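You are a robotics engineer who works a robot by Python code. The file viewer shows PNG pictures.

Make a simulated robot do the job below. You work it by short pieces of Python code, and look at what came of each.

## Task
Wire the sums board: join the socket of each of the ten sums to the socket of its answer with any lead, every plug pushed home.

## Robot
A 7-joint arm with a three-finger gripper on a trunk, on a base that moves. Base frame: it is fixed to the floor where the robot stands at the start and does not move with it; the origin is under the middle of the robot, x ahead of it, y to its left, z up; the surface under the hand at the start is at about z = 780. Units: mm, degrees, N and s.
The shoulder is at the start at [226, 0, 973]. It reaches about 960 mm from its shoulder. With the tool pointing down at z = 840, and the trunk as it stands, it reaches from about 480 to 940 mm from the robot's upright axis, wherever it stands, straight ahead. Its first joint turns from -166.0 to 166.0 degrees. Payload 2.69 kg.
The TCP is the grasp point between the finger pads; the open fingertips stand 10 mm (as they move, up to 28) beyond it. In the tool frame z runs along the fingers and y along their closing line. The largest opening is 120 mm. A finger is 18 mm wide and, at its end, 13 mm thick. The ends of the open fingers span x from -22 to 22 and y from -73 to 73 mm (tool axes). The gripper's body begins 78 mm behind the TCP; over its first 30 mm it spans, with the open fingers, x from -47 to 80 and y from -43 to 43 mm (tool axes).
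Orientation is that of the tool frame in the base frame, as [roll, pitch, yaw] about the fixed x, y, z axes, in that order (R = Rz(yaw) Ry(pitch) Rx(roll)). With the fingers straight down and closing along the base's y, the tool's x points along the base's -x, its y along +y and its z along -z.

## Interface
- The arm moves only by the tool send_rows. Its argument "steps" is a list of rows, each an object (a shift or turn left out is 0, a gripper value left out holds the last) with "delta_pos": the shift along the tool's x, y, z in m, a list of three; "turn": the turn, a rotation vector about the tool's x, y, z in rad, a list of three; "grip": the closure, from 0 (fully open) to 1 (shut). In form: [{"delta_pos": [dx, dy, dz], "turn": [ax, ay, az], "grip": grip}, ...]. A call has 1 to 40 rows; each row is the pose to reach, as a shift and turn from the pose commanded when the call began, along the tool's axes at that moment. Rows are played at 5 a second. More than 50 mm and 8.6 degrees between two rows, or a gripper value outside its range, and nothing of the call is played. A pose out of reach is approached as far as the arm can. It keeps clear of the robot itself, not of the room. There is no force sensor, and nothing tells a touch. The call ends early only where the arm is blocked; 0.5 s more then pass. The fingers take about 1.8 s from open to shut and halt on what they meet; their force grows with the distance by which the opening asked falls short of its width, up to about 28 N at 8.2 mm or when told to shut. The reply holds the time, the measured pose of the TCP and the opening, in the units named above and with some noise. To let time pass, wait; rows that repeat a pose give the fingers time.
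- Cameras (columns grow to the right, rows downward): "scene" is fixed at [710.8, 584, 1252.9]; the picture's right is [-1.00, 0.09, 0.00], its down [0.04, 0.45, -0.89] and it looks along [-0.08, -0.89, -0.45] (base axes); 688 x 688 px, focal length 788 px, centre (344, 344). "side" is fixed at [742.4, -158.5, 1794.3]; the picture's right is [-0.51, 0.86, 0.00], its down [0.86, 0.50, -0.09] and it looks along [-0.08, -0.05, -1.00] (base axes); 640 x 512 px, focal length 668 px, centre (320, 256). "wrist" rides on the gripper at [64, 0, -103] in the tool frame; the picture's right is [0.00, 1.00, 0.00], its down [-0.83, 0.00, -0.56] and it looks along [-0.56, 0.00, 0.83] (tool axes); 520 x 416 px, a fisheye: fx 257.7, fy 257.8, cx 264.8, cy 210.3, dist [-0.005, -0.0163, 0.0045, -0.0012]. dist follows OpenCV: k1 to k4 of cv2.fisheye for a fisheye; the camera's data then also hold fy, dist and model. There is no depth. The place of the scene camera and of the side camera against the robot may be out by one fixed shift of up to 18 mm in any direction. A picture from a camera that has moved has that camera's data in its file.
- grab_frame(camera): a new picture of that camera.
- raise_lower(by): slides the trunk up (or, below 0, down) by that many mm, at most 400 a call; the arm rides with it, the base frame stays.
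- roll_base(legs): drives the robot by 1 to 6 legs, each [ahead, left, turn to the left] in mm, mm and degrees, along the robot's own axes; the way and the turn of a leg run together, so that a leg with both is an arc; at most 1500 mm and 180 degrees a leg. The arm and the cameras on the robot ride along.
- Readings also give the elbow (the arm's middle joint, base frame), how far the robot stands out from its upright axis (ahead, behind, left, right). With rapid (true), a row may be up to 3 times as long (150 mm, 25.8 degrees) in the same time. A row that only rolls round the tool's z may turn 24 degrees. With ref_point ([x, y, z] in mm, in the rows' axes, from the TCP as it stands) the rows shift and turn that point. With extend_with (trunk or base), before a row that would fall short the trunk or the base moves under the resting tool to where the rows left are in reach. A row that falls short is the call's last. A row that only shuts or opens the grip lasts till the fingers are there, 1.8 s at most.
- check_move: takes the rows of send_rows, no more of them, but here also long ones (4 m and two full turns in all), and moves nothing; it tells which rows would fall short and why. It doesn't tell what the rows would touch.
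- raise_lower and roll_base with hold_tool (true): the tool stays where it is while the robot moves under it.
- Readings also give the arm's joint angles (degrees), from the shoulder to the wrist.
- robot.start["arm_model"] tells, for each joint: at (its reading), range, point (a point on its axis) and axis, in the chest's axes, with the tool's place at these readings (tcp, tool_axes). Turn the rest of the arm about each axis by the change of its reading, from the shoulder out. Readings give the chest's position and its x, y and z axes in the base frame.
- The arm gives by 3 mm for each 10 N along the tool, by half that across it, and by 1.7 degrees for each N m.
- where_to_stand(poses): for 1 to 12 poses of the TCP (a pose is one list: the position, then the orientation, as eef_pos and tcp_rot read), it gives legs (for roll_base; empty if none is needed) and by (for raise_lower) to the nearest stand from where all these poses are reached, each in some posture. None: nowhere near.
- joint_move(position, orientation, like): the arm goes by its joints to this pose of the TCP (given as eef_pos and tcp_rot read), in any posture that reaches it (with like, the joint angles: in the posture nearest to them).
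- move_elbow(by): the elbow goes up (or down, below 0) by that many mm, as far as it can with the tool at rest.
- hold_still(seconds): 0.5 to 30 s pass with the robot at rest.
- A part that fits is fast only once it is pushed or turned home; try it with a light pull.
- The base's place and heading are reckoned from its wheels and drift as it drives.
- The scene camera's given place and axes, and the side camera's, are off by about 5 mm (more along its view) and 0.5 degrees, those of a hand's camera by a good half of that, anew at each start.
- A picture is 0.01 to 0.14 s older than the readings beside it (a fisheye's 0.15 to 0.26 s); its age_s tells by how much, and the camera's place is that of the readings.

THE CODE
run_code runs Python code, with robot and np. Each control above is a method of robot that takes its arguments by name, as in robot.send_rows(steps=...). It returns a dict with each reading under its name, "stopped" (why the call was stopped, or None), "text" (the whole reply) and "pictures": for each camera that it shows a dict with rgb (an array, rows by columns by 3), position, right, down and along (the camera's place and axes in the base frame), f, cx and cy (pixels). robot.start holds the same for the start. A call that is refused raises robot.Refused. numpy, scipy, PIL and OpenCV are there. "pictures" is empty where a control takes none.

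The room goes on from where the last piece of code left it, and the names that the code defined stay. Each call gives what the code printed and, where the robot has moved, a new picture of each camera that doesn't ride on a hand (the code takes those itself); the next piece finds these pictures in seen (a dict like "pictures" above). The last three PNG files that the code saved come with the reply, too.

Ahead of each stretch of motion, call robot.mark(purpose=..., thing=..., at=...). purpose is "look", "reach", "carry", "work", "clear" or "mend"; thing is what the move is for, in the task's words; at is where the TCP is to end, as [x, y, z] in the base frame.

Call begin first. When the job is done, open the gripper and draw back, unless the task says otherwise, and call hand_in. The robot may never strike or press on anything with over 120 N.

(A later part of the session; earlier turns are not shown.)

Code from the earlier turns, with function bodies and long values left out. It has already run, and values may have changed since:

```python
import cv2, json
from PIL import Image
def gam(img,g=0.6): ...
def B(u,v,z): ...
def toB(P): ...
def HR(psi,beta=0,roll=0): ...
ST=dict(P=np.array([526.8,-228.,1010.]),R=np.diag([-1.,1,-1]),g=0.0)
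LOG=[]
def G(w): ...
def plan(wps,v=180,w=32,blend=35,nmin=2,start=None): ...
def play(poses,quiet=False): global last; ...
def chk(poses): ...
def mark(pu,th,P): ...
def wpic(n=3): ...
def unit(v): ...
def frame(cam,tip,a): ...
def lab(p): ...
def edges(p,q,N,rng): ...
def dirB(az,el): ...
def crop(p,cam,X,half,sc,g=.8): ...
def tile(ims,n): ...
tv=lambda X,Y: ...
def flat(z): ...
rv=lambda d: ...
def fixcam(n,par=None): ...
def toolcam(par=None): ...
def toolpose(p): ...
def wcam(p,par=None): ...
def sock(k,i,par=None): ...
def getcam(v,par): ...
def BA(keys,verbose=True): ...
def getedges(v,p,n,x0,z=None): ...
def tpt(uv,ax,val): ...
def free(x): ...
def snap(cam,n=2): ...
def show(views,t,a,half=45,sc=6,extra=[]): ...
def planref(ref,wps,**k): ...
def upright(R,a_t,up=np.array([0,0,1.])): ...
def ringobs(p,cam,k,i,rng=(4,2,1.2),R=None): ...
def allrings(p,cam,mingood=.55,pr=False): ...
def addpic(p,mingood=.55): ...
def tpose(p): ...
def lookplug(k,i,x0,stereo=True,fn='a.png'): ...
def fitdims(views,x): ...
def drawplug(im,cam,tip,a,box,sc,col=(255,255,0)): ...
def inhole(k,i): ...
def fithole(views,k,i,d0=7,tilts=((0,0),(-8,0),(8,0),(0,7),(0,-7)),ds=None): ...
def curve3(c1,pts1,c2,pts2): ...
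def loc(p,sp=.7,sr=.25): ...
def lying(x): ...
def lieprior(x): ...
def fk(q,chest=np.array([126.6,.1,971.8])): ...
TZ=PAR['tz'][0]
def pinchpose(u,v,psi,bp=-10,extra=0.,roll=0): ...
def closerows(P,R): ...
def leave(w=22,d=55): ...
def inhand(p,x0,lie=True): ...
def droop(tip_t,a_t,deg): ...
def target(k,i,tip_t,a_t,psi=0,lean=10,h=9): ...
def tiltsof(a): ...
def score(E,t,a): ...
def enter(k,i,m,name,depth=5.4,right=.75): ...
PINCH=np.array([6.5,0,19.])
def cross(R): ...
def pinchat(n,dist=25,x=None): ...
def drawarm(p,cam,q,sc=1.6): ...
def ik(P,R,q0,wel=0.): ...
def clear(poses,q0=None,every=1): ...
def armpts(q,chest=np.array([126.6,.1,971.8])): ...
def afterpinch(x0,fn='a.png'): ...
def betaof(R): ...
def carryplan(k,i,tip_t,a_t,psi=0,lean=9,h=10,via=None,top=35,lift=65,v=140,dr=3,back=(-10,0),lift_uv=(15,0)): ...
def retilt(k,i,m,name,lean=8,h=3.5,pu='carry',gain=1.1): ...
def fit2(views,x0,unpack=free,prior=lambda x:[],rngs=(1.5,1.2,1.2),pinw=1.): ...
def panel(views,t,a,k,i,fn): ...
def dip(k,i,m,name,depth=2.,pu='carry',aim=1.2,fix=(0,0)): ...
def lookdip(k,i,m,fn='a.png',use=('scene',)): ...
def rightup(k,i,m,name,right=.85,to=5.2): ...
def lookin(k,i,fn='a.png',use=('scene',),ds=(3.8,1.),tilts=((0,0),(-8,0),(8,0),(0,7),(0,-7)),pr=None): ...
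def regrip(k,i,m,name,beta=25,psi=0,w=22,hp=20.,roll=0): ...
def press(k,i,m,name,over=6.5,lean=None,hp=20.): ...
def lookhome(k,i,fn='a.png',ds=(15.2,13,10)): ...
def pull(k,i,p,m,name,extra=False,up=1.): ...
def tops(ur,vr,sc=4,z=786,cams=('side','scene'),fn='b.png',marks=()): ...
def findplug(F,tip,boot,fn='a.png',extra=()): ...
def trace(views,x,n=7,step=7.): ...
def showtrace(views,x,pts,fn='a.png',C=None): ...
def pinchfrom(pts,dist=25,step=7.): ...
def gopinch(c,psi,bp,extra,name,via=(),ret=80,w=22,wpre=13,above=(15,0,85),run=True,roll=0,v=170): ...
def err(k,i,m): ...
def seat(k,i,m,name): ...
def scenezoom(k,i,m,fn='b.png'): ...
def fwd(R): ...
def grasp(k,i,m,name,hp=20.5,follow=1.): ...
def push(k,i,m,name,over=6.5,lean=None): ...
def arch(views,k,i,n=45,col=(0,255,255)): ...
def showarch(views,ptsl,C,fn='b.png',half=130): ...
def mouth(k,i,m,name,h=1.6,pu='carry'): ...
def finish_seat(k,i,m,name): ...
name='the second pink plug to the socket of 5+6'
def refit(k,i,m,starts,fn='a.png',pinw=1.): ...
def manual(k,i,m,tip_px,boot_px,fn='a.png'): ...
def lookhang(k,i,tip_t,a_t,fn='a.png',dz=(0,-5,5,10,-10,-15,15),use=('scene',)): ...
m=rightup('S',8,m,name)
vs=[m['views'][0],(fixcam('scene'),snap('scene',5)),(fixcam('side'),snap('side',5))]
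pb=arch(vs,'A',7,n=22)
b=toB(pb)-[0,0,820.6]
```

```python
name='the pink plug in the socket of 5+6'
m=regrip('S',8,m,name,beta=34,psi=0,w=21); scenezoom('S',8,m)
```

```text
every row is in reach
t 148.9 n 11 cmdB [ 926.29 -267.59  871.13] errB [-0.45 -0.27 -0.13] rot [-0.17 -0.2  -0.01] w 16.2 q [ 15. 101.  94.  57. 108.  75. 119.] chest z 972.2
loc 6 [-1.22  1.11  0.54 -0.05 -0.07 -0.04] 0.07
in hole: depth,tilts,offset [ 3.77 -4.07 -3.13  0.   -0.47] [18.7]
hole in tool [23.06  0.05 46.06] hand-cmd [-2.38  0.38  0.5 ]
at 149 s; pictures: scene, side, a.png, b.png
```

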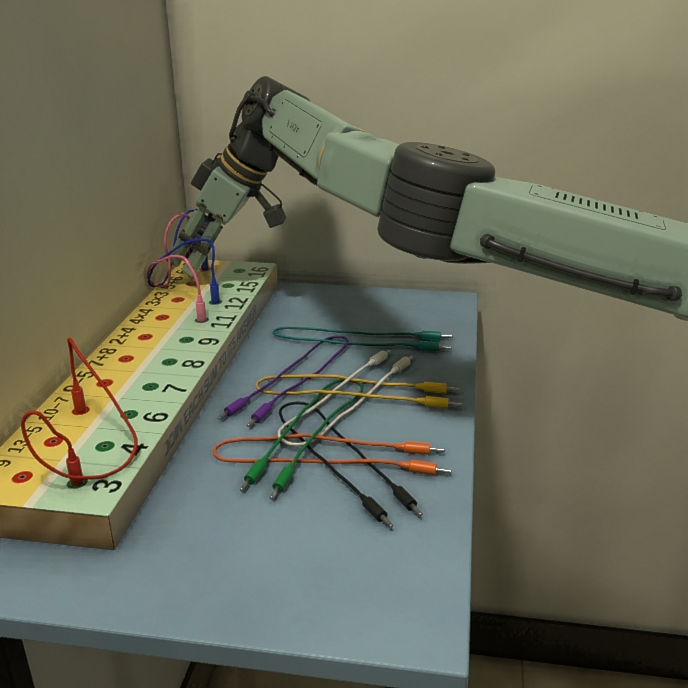

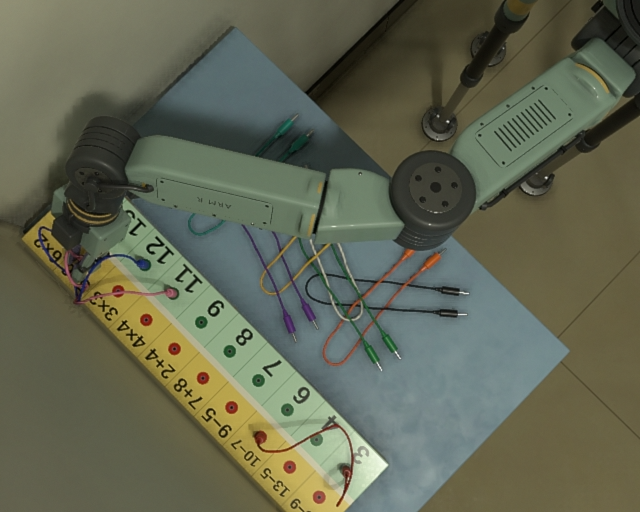

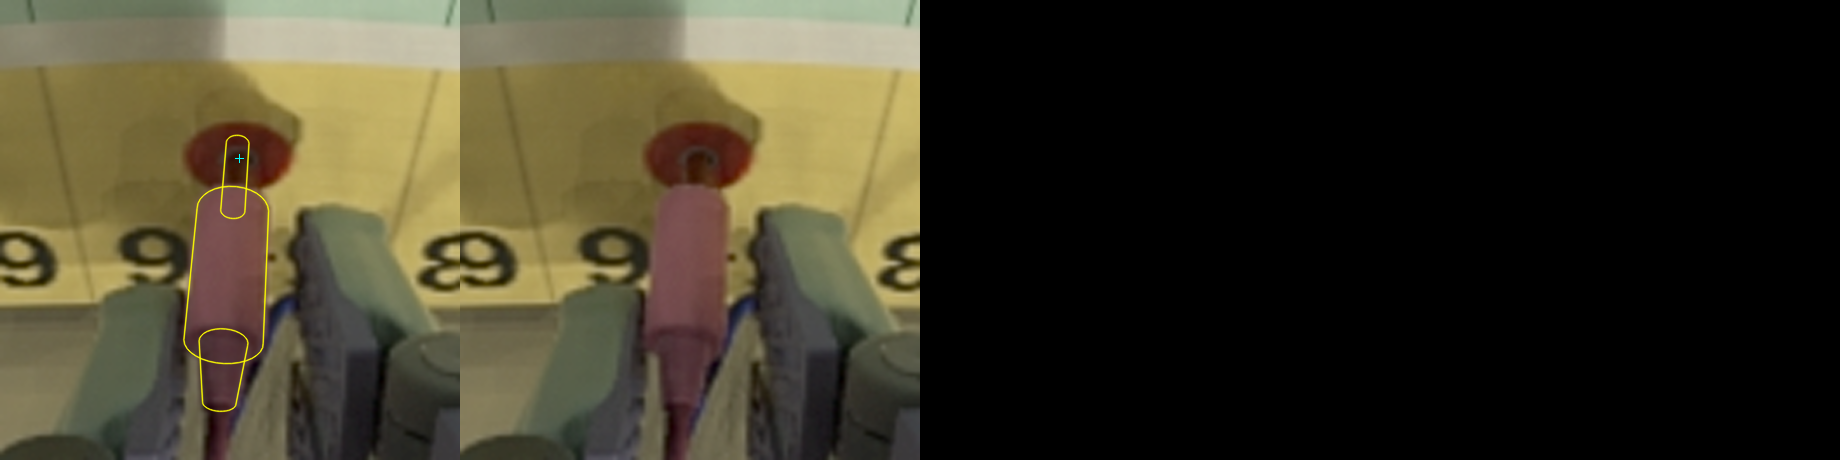

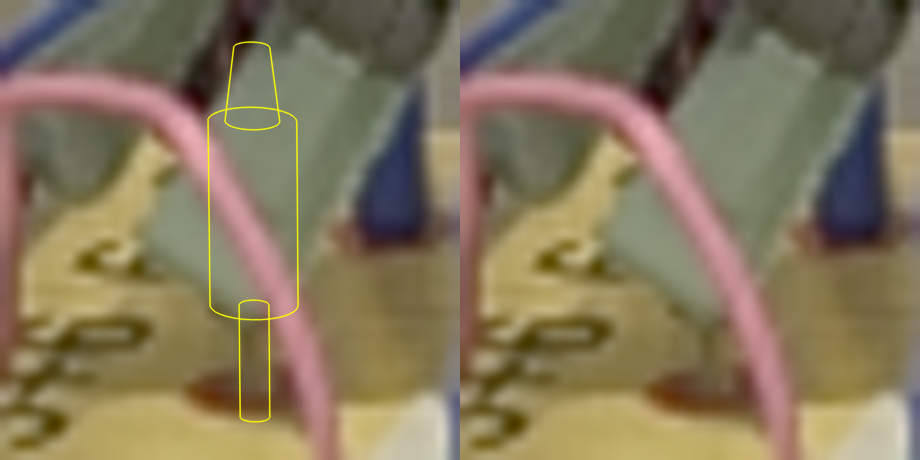

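```python
m=grasp('S',8,m,name,follow=.6)
```

```text
shift [ 0.15 -0.05  0.62]
t 150.4 n 4 cmdB [ 926.44 -267.64  871.75] errB [-0.29 -0.24 -0.55] rot [ 0.08 -0.1  -0.05] w 12.1 q [ 15. 101.  94.  57. 108.  75. 119.] chest z 972.2
loc 6 [-1.05  1.48  0.06  0.   -0.04 -0.02] 0.08
in hole: depth,tilts,offset [ 3.78 -5.86  0.05 -0.01 -0.07] [24.9]
hole in tool [23.44 -0.2  46.  ] hand-cmd [-2.14  0.5   0.05]
axis x at z=26,19 and body top 12.7 8.9 [ 5.8 -0.2 13.2]
at 150 s; pictures: scene, side, a.png
```

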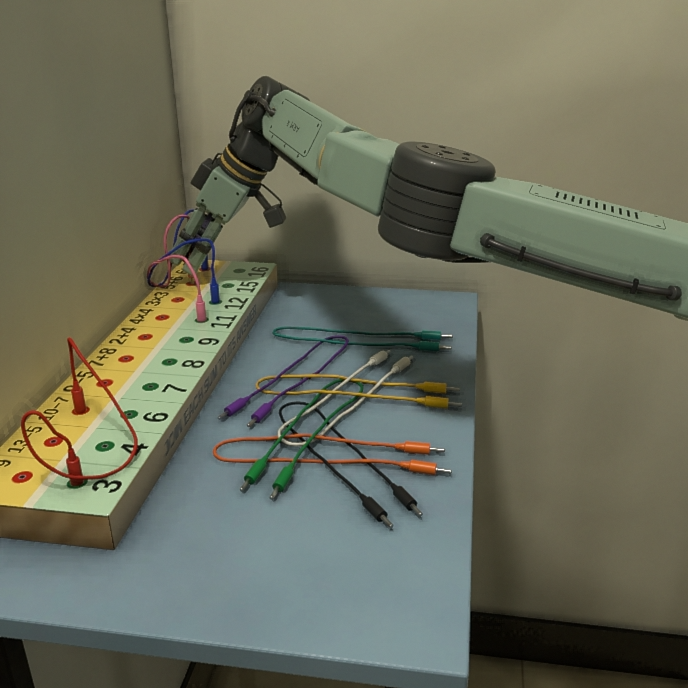

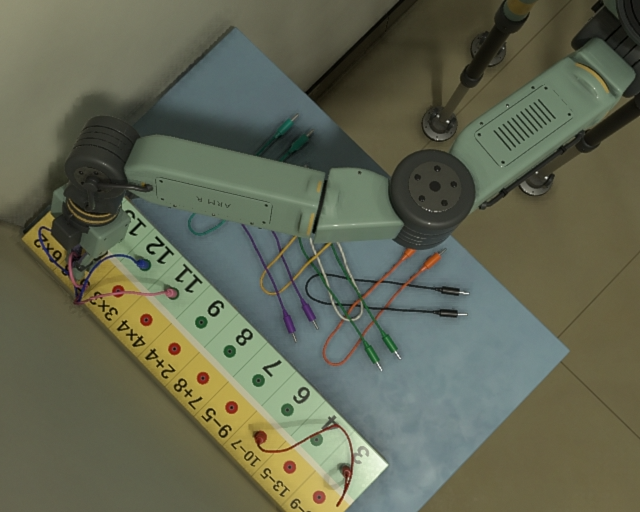

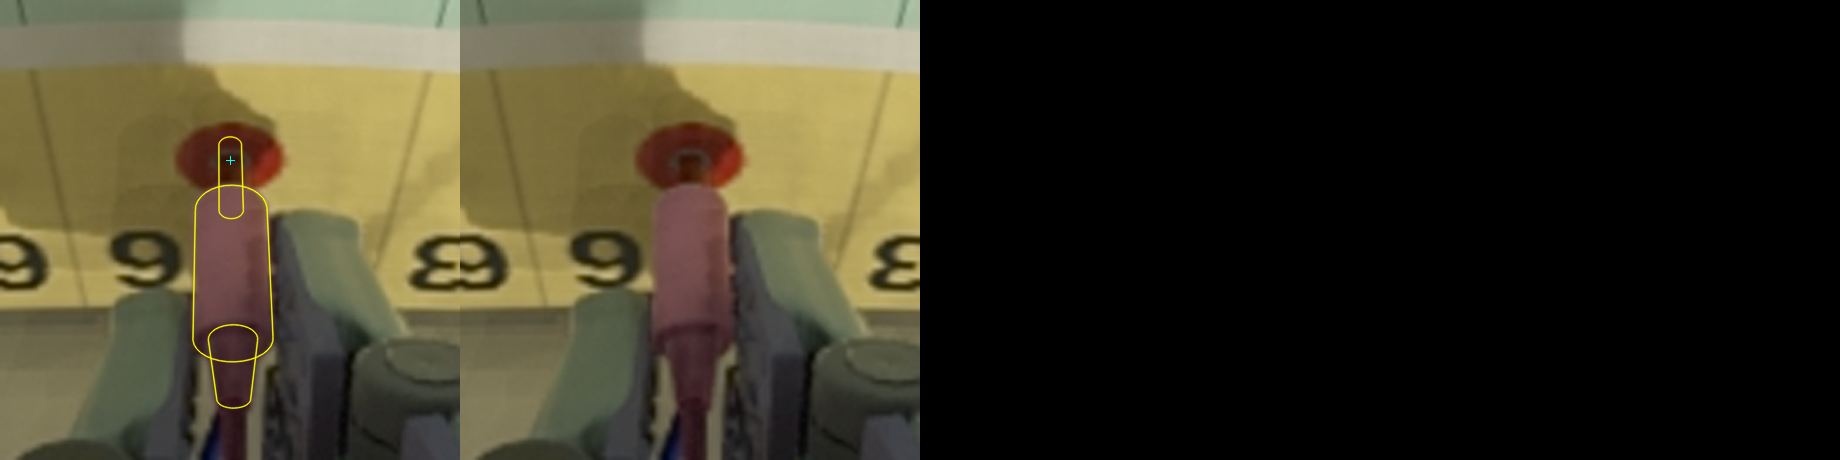

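```python
p,x=push('S',8,m,name,lean=-4)
```

```text
lean -4 gap 11.4
t 152.1 n 8 cmdB [ 931.74 -267.57  854.14] errB [-1.26 -1.05  6.06] rot [ 0.35 -0.   -0.  ] w 11.5 q [ 18. 100.  94.  50. 105.  76. 124.] chest z 972.9
loc 5 [-1.53  1.8   3.25  0.06 -0.14 -0.03] 0.04
hand vs cmd [-3.44  0.57  7.09] hole in tool [18.29 -0.52 36.39]
GAP -0.21 [10.91  2.96 -0.04 -0.  ] 13.8
at 152 s; pictures: scene, side, a.png
```

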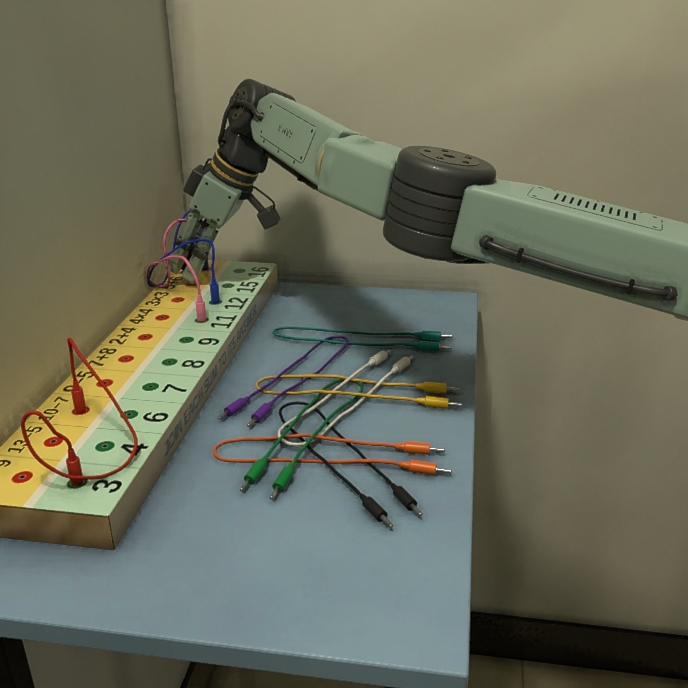

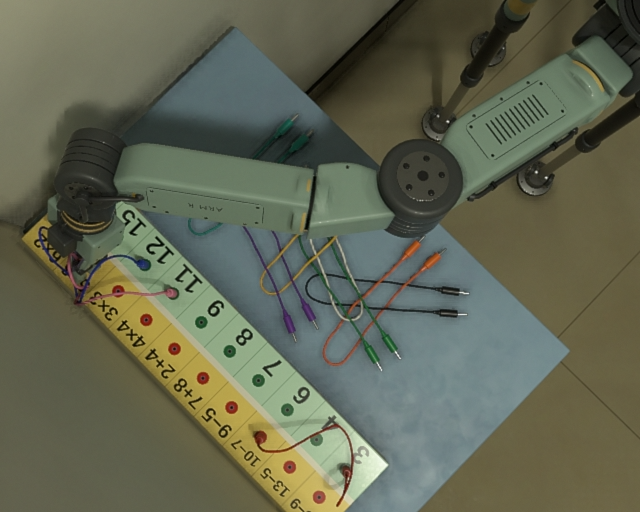

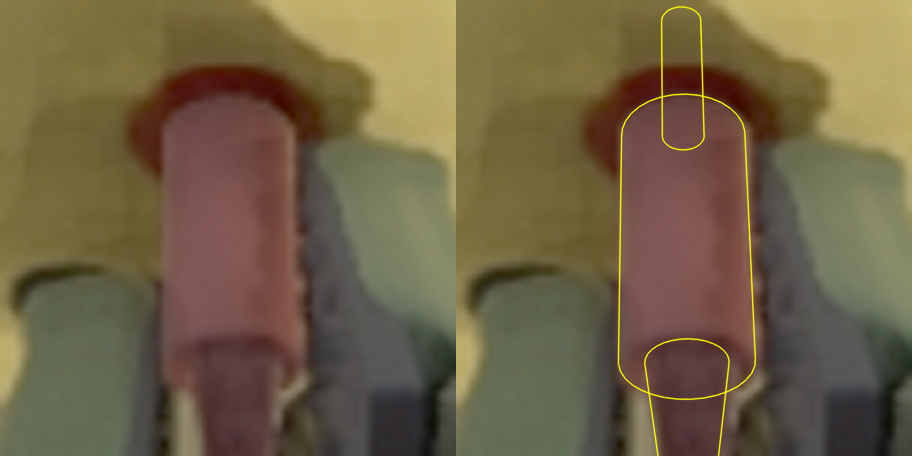

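```python
p,x=pull('S',8,p,m,name,extra=True)
F=tops((520,860),(-260,60),sc=2)
```

```text
t 153.7 n 5 cmdB [ 930.19 -267.5   862.18] errB [ 0.41 -1.2  -1.88] rot [0.35 0.2  0.1 ] w 11.5 q [ 18. 100.  94.  50. 104.  77. 124.] chest z 972.9
loc 5 [-1.26  1.94 -0.78  0.08 -0.12 -0.02] 0.04
hand vs cmd [-1.82  0.45 -1.53] hole in tool [17.97 -0.51 35.89]
GAP 0.1 [ 0.59 -0.06 -0.06  0.12] 13.1
at 154 s; pictures: scene, side, a.png, b.png
```

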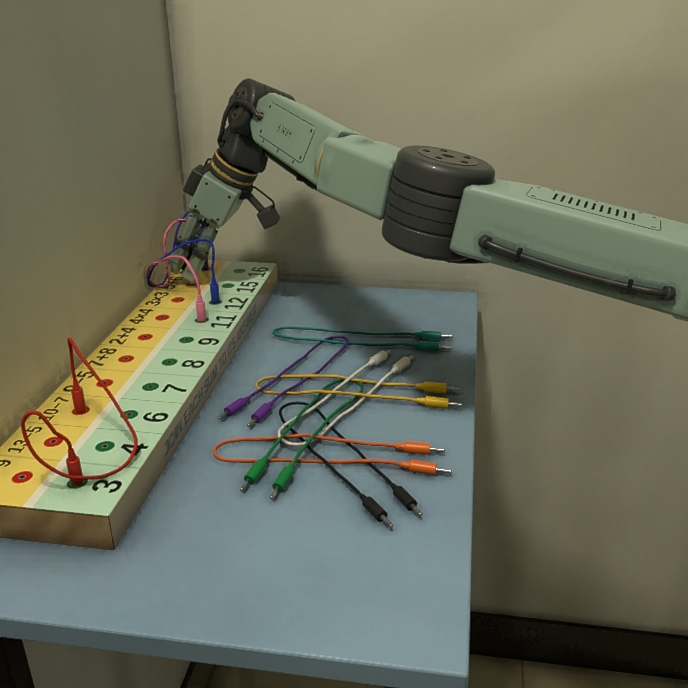

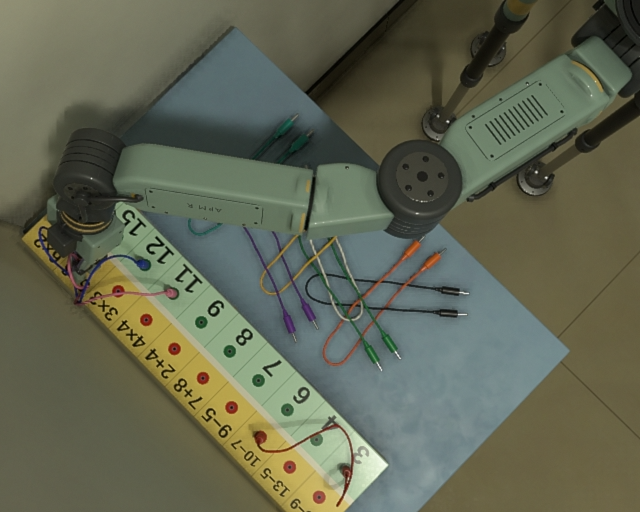

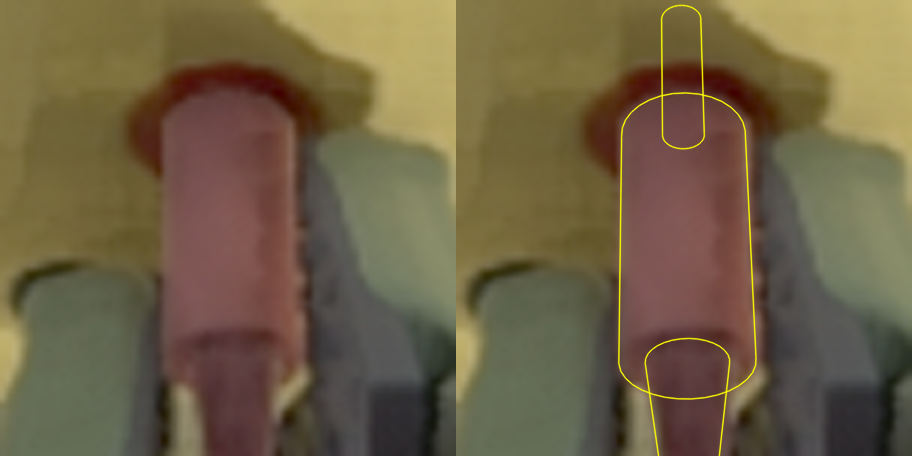

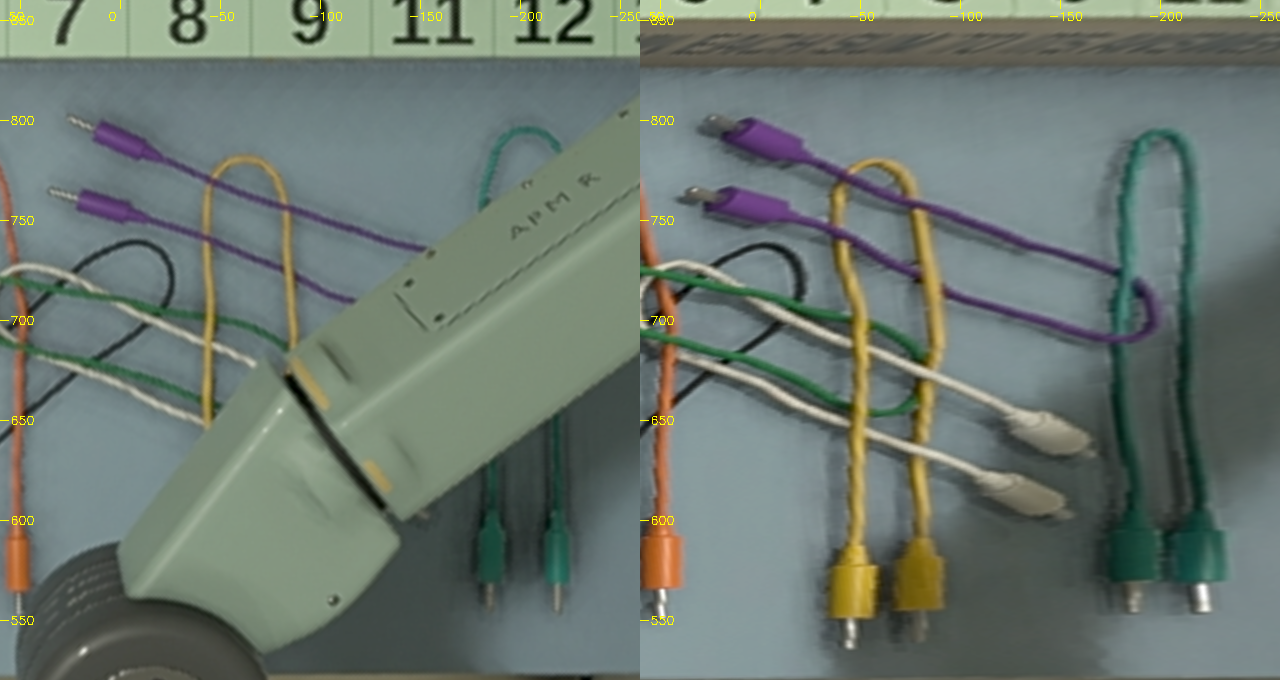

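```python
x,views=findplug(F,(553.5,-218.4),(604,-218.3))
pts=trace(views,x,6); showtrace(views,x,pts)
c,psi,sl=pinchfrom(pts); print(c,psi,sl,pinchat('teal_b'))
ps=gopinch(c,psi,-7,.4,'the first teal plug: pinch its cable',via=[(800,-255,945)],ret=85,run=False)
```

```text
plug [ 553.52 -219.02  787.08    1.25   -1.1 ] 0.07 [27.0, 25.6]
[[604.5, -217.9, 5.0], [611.3, -218.8, 6.2], [618.3, -218.6, 6.4], [625.3, -218.5, 6.2], [632.3, -218.4, 5.4], [639.2, -218.2, 4.2], [646.1, -218.8, 3.3]]
[ 629.3  -218.41  786.87] 0.7454092227709416 -5.260348087316273 (array([ 629.47, -218.59]), np.float64(-0.1414226034324305))
18 every row is in reach
clearance {'side': (81, 'wrist'), 'back': (19, 'hand'), 'table': (1, 'hand')} q end [-3. 96. 85. 98. 76. 95. 98.] ik err 0.0
at 154 s; pictures: scene, side, a.png
```

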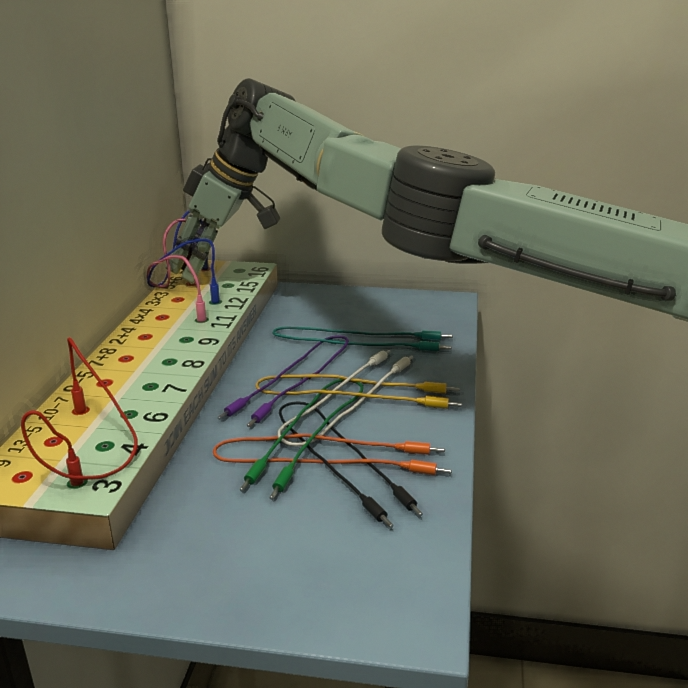

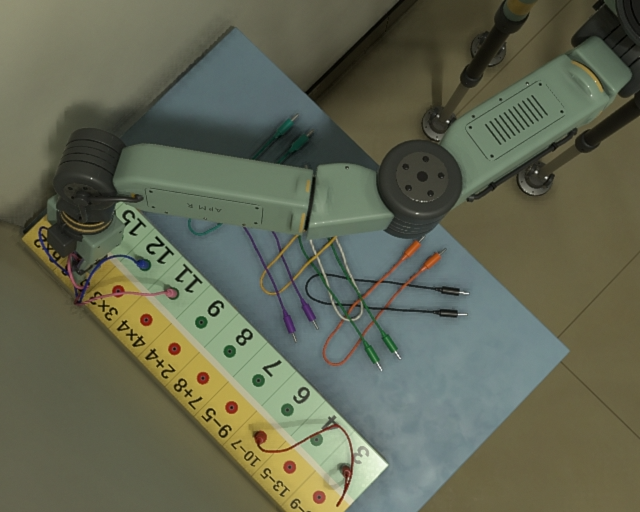

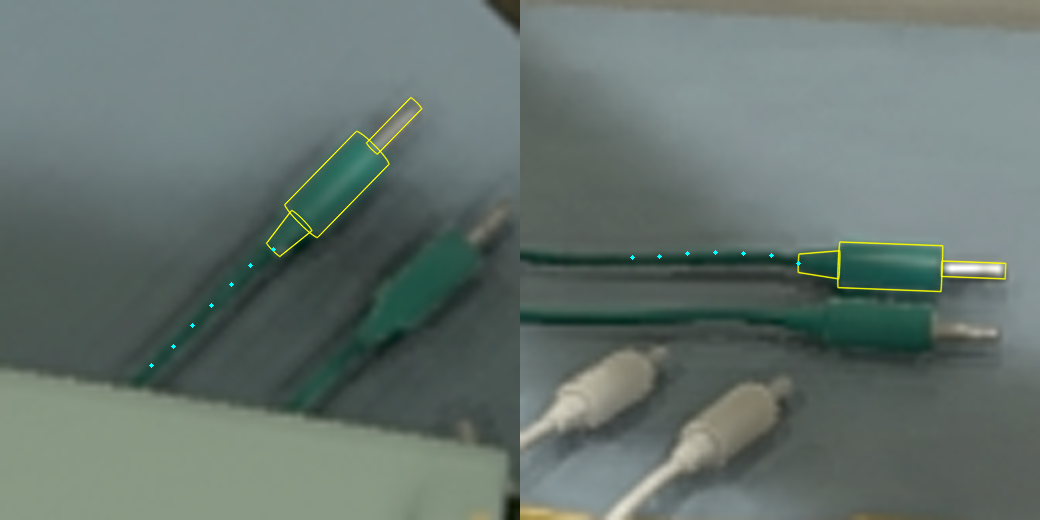

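```python
ps=gopinch(c+[0,.3,0],psi,-7,.4,'the first teal plug: pinch its cable',via=[(800,-255,945)],ret=85,run=True)
tip_t,a_t=afterpinch(x)
print(PINCH)
ps=plan([(B(645,-218,900),HR(0,-2),1),(B(715,-205,1190),HR(0,22),1)],v=170,blend=60); print(len(ps),chk(ps)); clear(ps,every=2)
```

```text
18 every row is in reach
clearance {'side': (81, 'wrist'), 'back': (19, 'hand'), 'table': (1, 'hand')} q end [-3. 96. 85. 98. 76. 95. 98.] ik err 0.0
t 158.9 n 21 cmdB [ 632.25 -218.07  808.22] errB [0.53 0.66 2.78] rot [ 0.1  -0.2   0.04] w 0.0 q [-3. 96. 85. 98. 76. 95. 98.] chest z 973.1
in hand [ 554.55 -220.08  787.71    0.45    1.29] 0.29 tip [74.42 -0.99 31.62] axis [-0.99 -0.01 -0.14]
[ 6.5  0.  19. ]
16 would fall short: row 15, 16 (row 15: joint 2, 6 at its end (1 is at the shoulder); short by 11.0 mm and 1.0 degrees; another posture of the arm reaches the last pose; with extend_with the robot looks for a place from which the rows are in reach)
clearance {'side': (139, 'hand'), 'back': (234, 'hand'), 'table': (11, 'hand')} q end [  7. 124.  64.  64.  89. 115. 119.] ik err 4.13
at 159 s; pictures: scene, side, a.png
```

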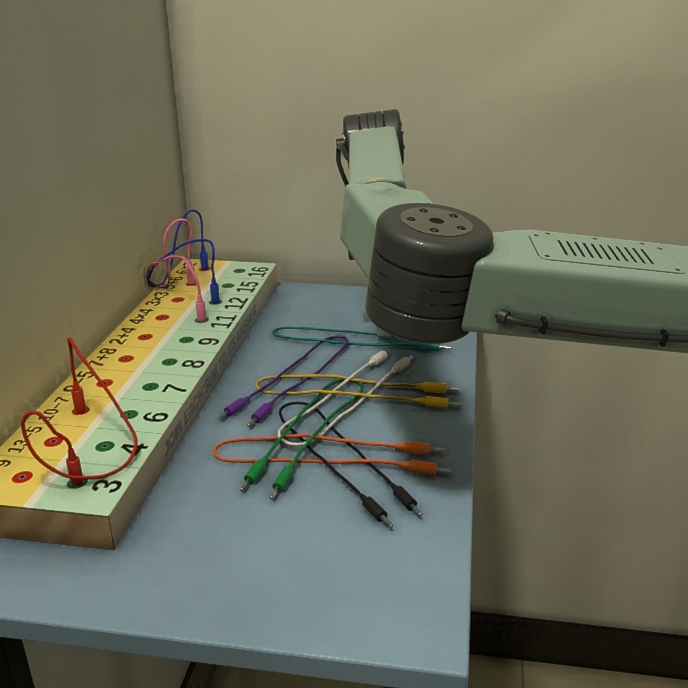

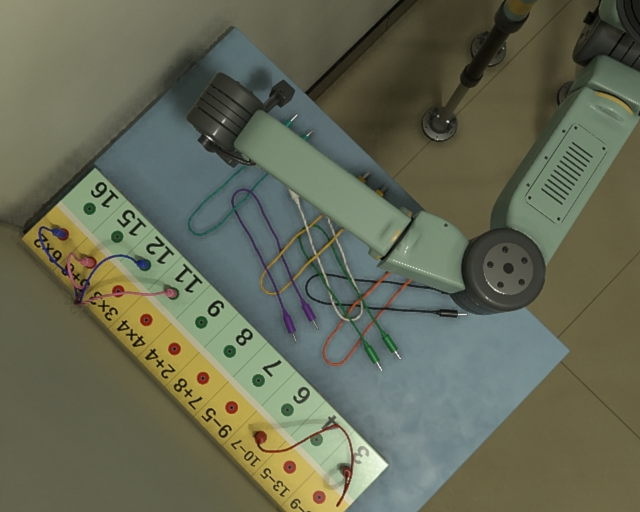

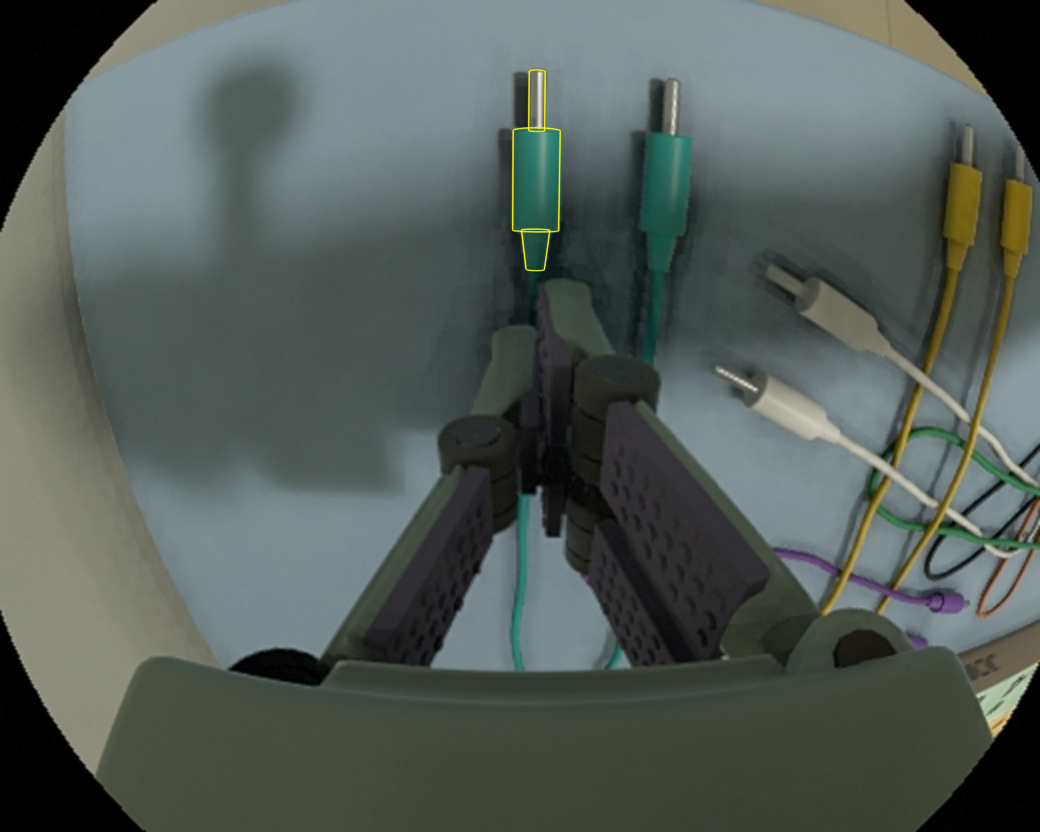

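```python
P=ST['P'].copy(); R=ST['R']
mark('mend','the first teal plug: pinch its cable again',P+B(-1,-1,-1.2))
play([(P+B(-.5,-.5,1),R,G(13)),(P+B(-1,-1,-.5),R,G(13))])
p=wpic(2); Image.fromarray(cv2.resize(gam(p['rgb'],.7),None,fx=2,fy=2,interpolation=cv2.INTER_CUBIC)).save('a.png')
print(inhand(p,x)[:2])
```

```text
t 159.9 n 2 cmdB [ 631.25 -219.07  807.72] errB [-0.2  -0.85  1.88] rot [ 0.01 -0.4   0.05] w 13.0 q [-3. 96. 85. 98. 76. 95. 97.] chest z 973.1
in hand [ 553.58 -218.94  790.71   -4.59   -3.8 ] 0.15 tip [74.81  2.47 27.71] axis [-0.99 -0.1  -0.05]
(array([74.81,  2.47, 27.71]), array([-0.99, -0.1 , -0.05]))
at 160 s; pictures: scene, side, a.png
```

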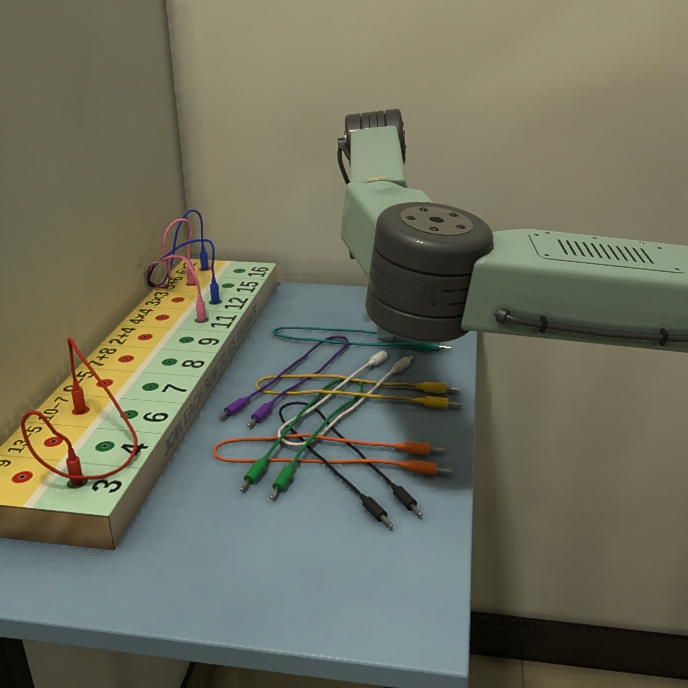

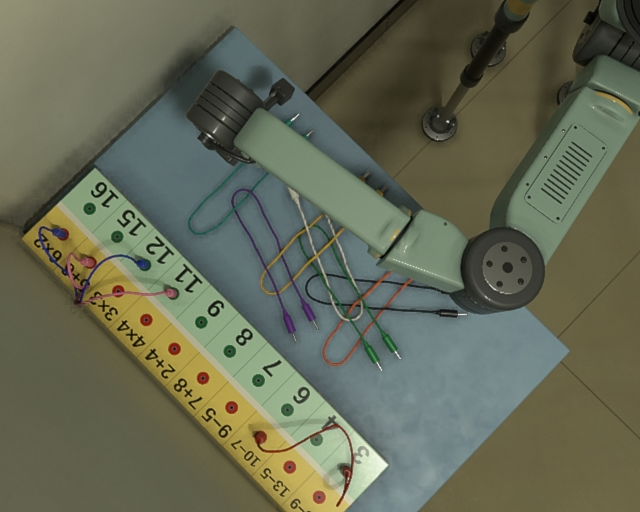

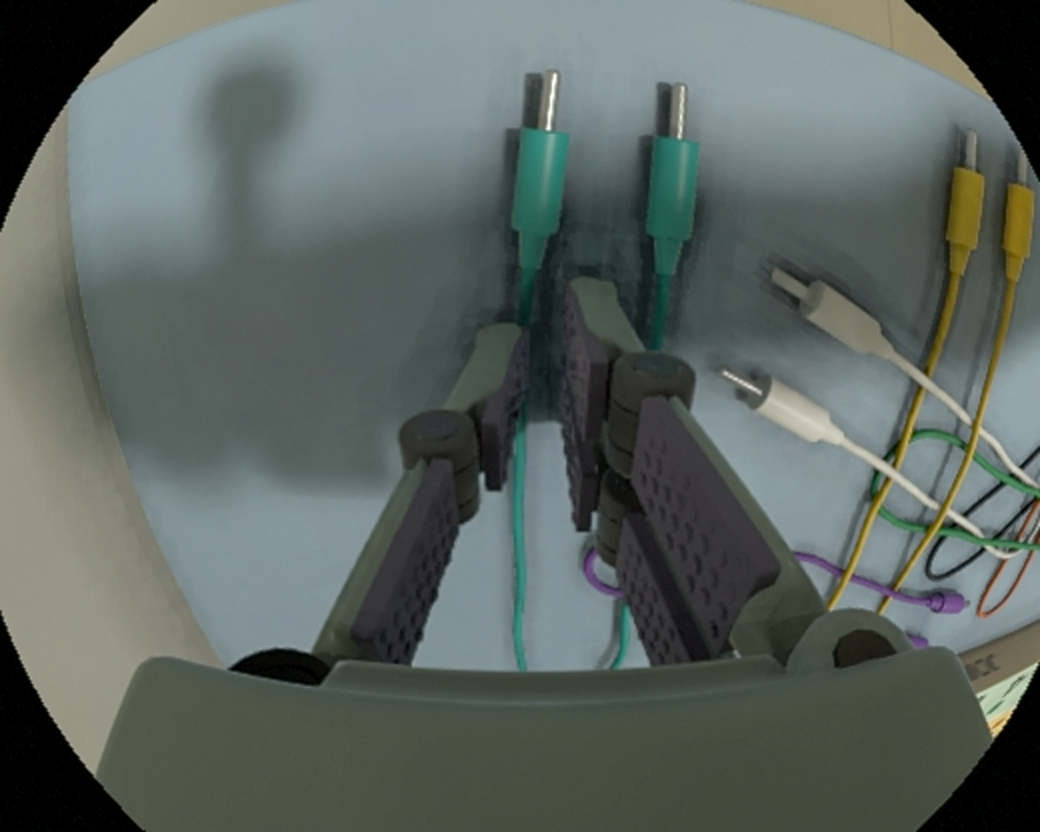

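```python
P=ST['P'].copy(); R=ST['R']
Pg,Rg=pinchpose(628.0,-224.0,-2,-6,0.1)
mark('mend','the first teal plug: pinch its cable again',Pg)
play([(P+[0,0,5],R,G(13)),(P+B(0,-3,7),Rg,G(16)),(Pg+[0,0,4],Rg,G(16)),(Pg,Rg,G(16))])
p=wpic(2); Image.fromarray(cv2.resize(gam(p['rgb'],.7),None,fx=2,fy=2,interpolation=cv2.INTER_CUBIC)).save('a.png')
print(inhand(p,x)[:2])
```

```text
t 161.1 n 4 cmdB [ 630.53 -224.09  807.58] errB [ 0.29 -0.13  2.02] rot [ 0.11  0.2  -0.01] w 16.1 q [ -2.  96.  85.  98.  77.  95. 100.] chest z 973.2
in hand [ 553.76 -218.59  786.37   -6.38    0.92] 0.23 tip [74.13  3.27 30.76] axis [-0.99 -0.08 -0.12]
(array([74.13,  3.27, 30.76]), array([-0.99, -0.08, -0.12]))
at 161 s; pictures: scene, side, a.png
```

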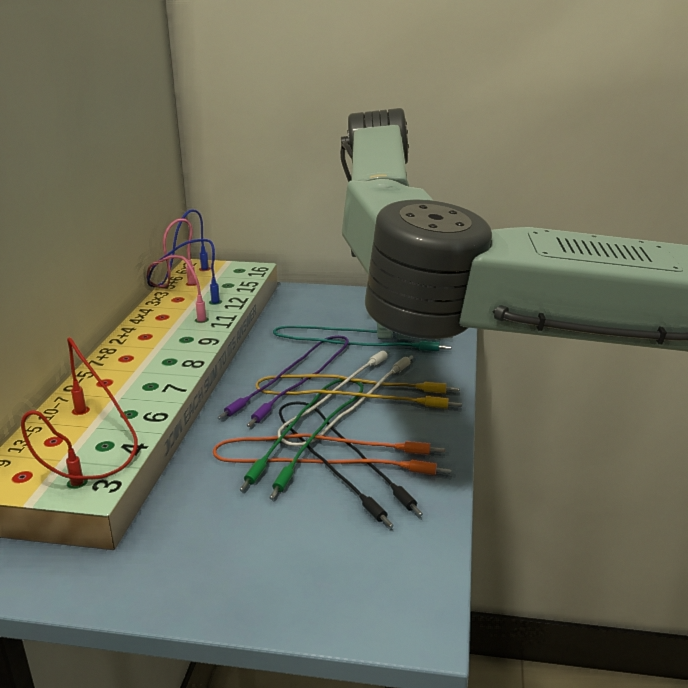

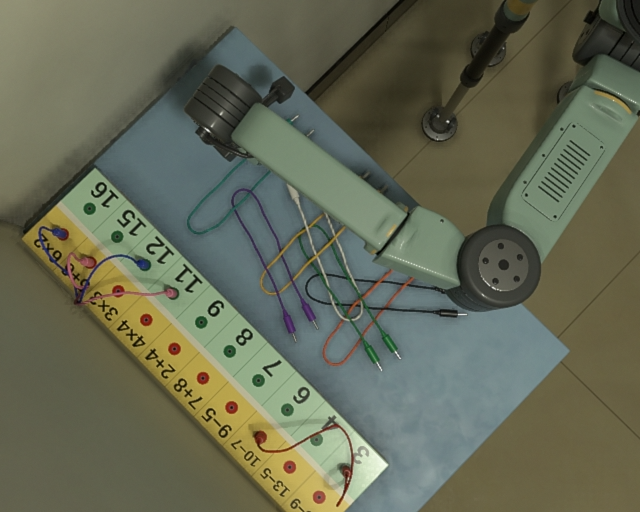

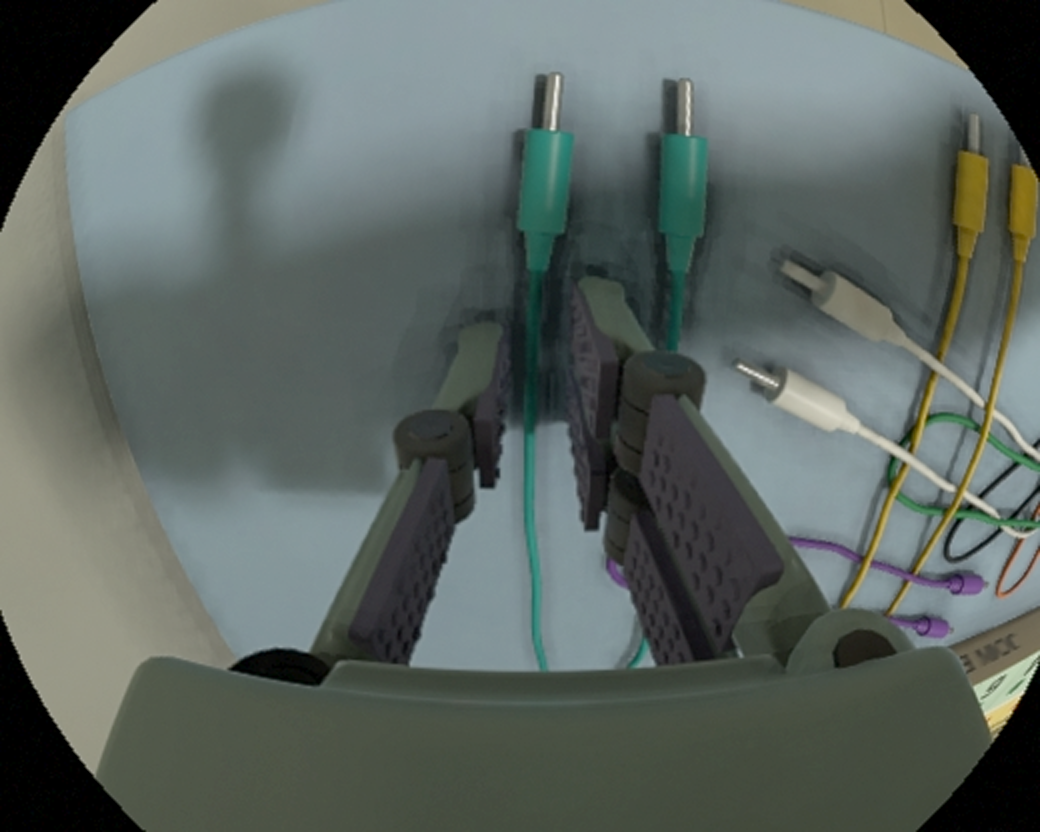

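```python
for j,L_ in enumerate(LOG):
    b=toB(L_['P'])
    if b[2]<816:
        r=L_['r']; print(j,b.round(1),round(betaof(L_['R']),1),'g',round(L_['g'],2),'w',r['width'],'err',toB(np.array(r['eef_pos'])-L_['P']).round(1),'chest',r['chest position'])
for _ in range(3):
    q=robot.grab_frame(camera='wrist'); print(q.keys() if _==0 else '', q['pictures']['wrist']['position'])
```

```text
1 [620.5 297.4 805.3] 0.0 g 1.0 w 3.0 err [0.1 0.2 1. ] chest [126.4, 0.1, 971.9]
13 [669.3 216.4 810.4] 12.0 g 1.0 w 2.8 err [-1.1 -0.8  0.6] chest [126.6, -0.3, 971.2]
20 [ 647.8 -323.9  808.2] 7.0 g 1.0 w 2.8 err [-1.1  0.7  0.8] chest [125.1, -0.1, 973.6]
33 [ 709.  -322.4  810.2] 13.0 g 1.0 w 2.4 err [ 0.3 -1.5  1.8] chest [125.6, -0.8, 970.5]
42 [ 644.2 -253.8  808.2] 7.0 g 1.0 w 3.0 err [-0.3  0.3 -0.1] chest [125.6, 1.3, 973.9]
51 [ 722.  -259.9  810.2] 13.0 g 1.0 w 2.5 err [-0.2 -0.3 -0. ] chest [125.3, 0.1, 974.7]
60 [ 632.2 -218.1  808.2] 7.0 g 1.0 w 0.0 err [0.5 0.7 2.8] chest [126.1, -0.2, 973.1]
61 [ 631.2 -219.1  807.7] 7.0 g 0.89 w 13.0 err [-0.2 -0.9  1.9] chest [126.0, -0.1, 973.1]
62 [ 630.5 -224.1  807.6] 6.0 g 0.87 w 16.1 err [ 0.3 -0.1  2. ] chest [126.0, -0.1, 973.2]
dict_keys(['stopped', 'text', 'taken', 'pictures']) [ 503.6 -360.9  919.1]
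 [ 503.6 -360.9  919.1]
 [ 503.6 -360.9  919.1]
at 161 s; pictures: none, as the robot has not moved
```

```python
P=ST['P']+B(0,-1,-1.3); R=ST['R']
play([(P,R,G(14)),(P,R,G(11)),(P,R,G(5)),(P,R,1.),(P,R,1.)])
tip_t,a_t=afterpinch([553.7,-218.6,TZ+5.7,-5,0])
```

```text
t 162.8 n 5 cmdB [ 630.53 -225.09  806.28] errB [ 0.37 -0.66  2.62] rot [ 0.29 -0.21  0.07] w 3.1 q [-2. 96. 85. 98. 77. 95. 99.] chest z 973.1
in hand [ 554.08 -221.16  784.41   -5.82    6.94] 0.23 tip [73.77  2.19 31.53] axis [-0.97 -0.07 -0.22]
at 163 s; pictures: scene, side, a.png
```

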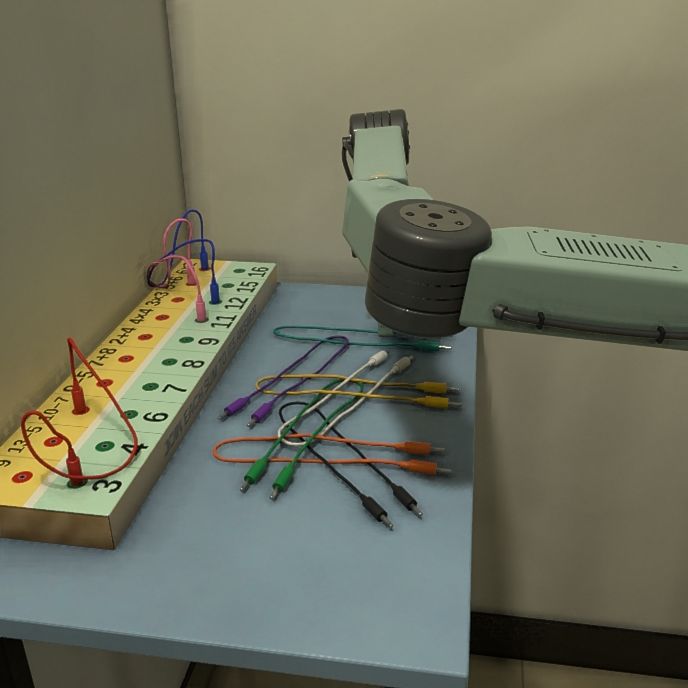

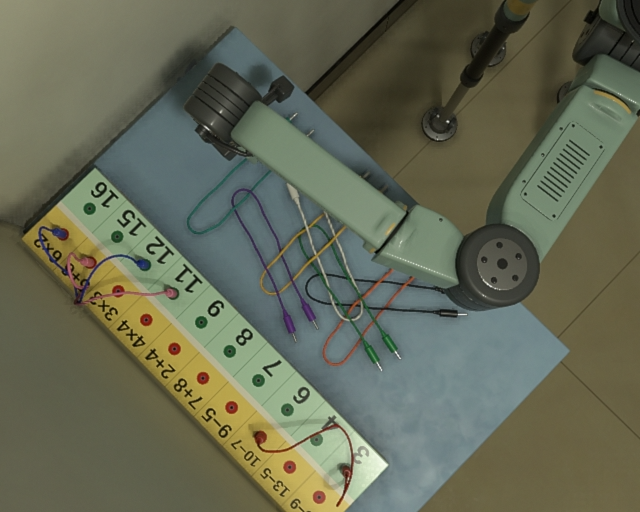

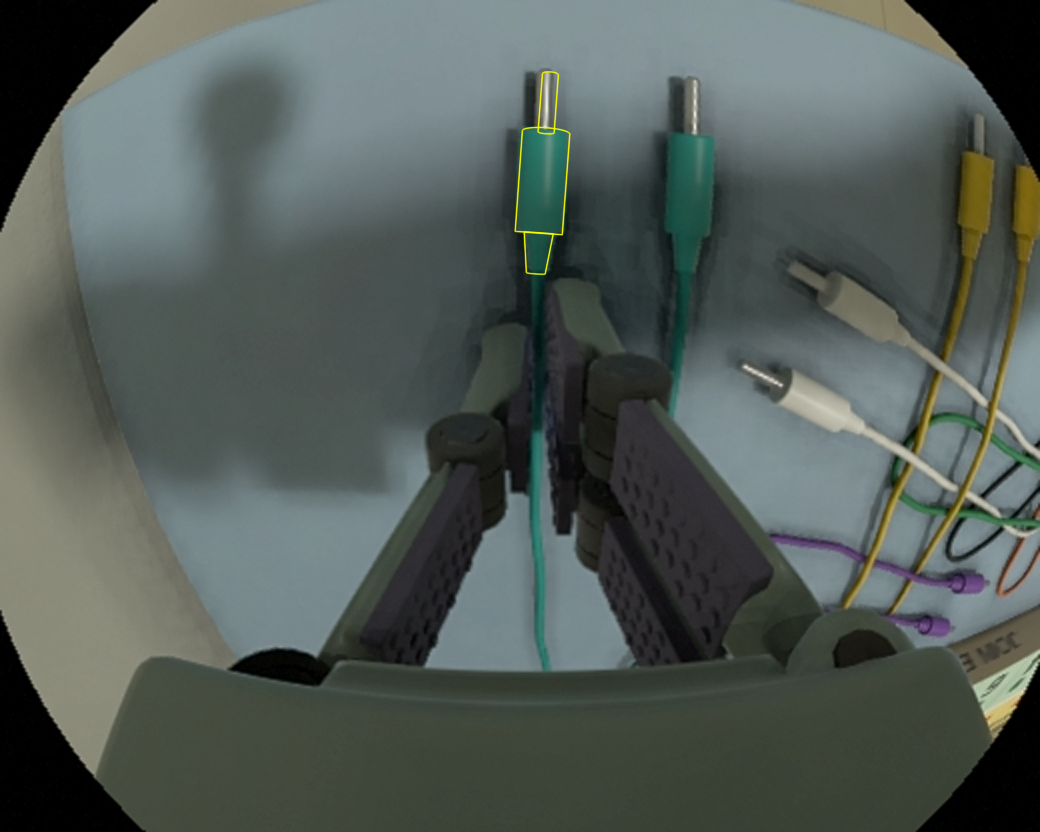

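```python
tip_t=np.array([74.,2.2,29.8]); a_t=unit([-.99,-.07,-.11])
name='the teal lead: draw it out of the purple loop'
ps=plan([(B(640,-222,890),HR(-2,0),1),(B(720,-205,1185),HR(-2,36),1)],v=170,blend=60); t_=chk(ps); print(len(ps),t_); clear(ps,every=2)
if t_.startswith('every'):
    mark('carry',name,ps[-1][0]); play(ps)
    p=wpic(2); Image.fromarray(cv2.resize(gam(p['rgb'],.7),None,fx=2,fy=2,interpolation=cv2.INTER_CUBIC)).save('a.png')
```

```text
16 every row is in reach
clearance {'side': (131, 'hand'), 'back': (226, 'hand'), 'table': (9, 'hand')} q end [ -0. 124.  63.  79.  94. 107. 115.] ik err 0.0
t 166.5 n 16 cmdB [ 720. -205. 1185.] errB [ 0.01 -1.84 -0.6 ] rot [ 0.09  0.2  -0.04] w 3.1 q [  0. 124.  63.  79.  94. 107. 115.] chest z 973.9
at 167 s; pictures: scene, side, a.png
```

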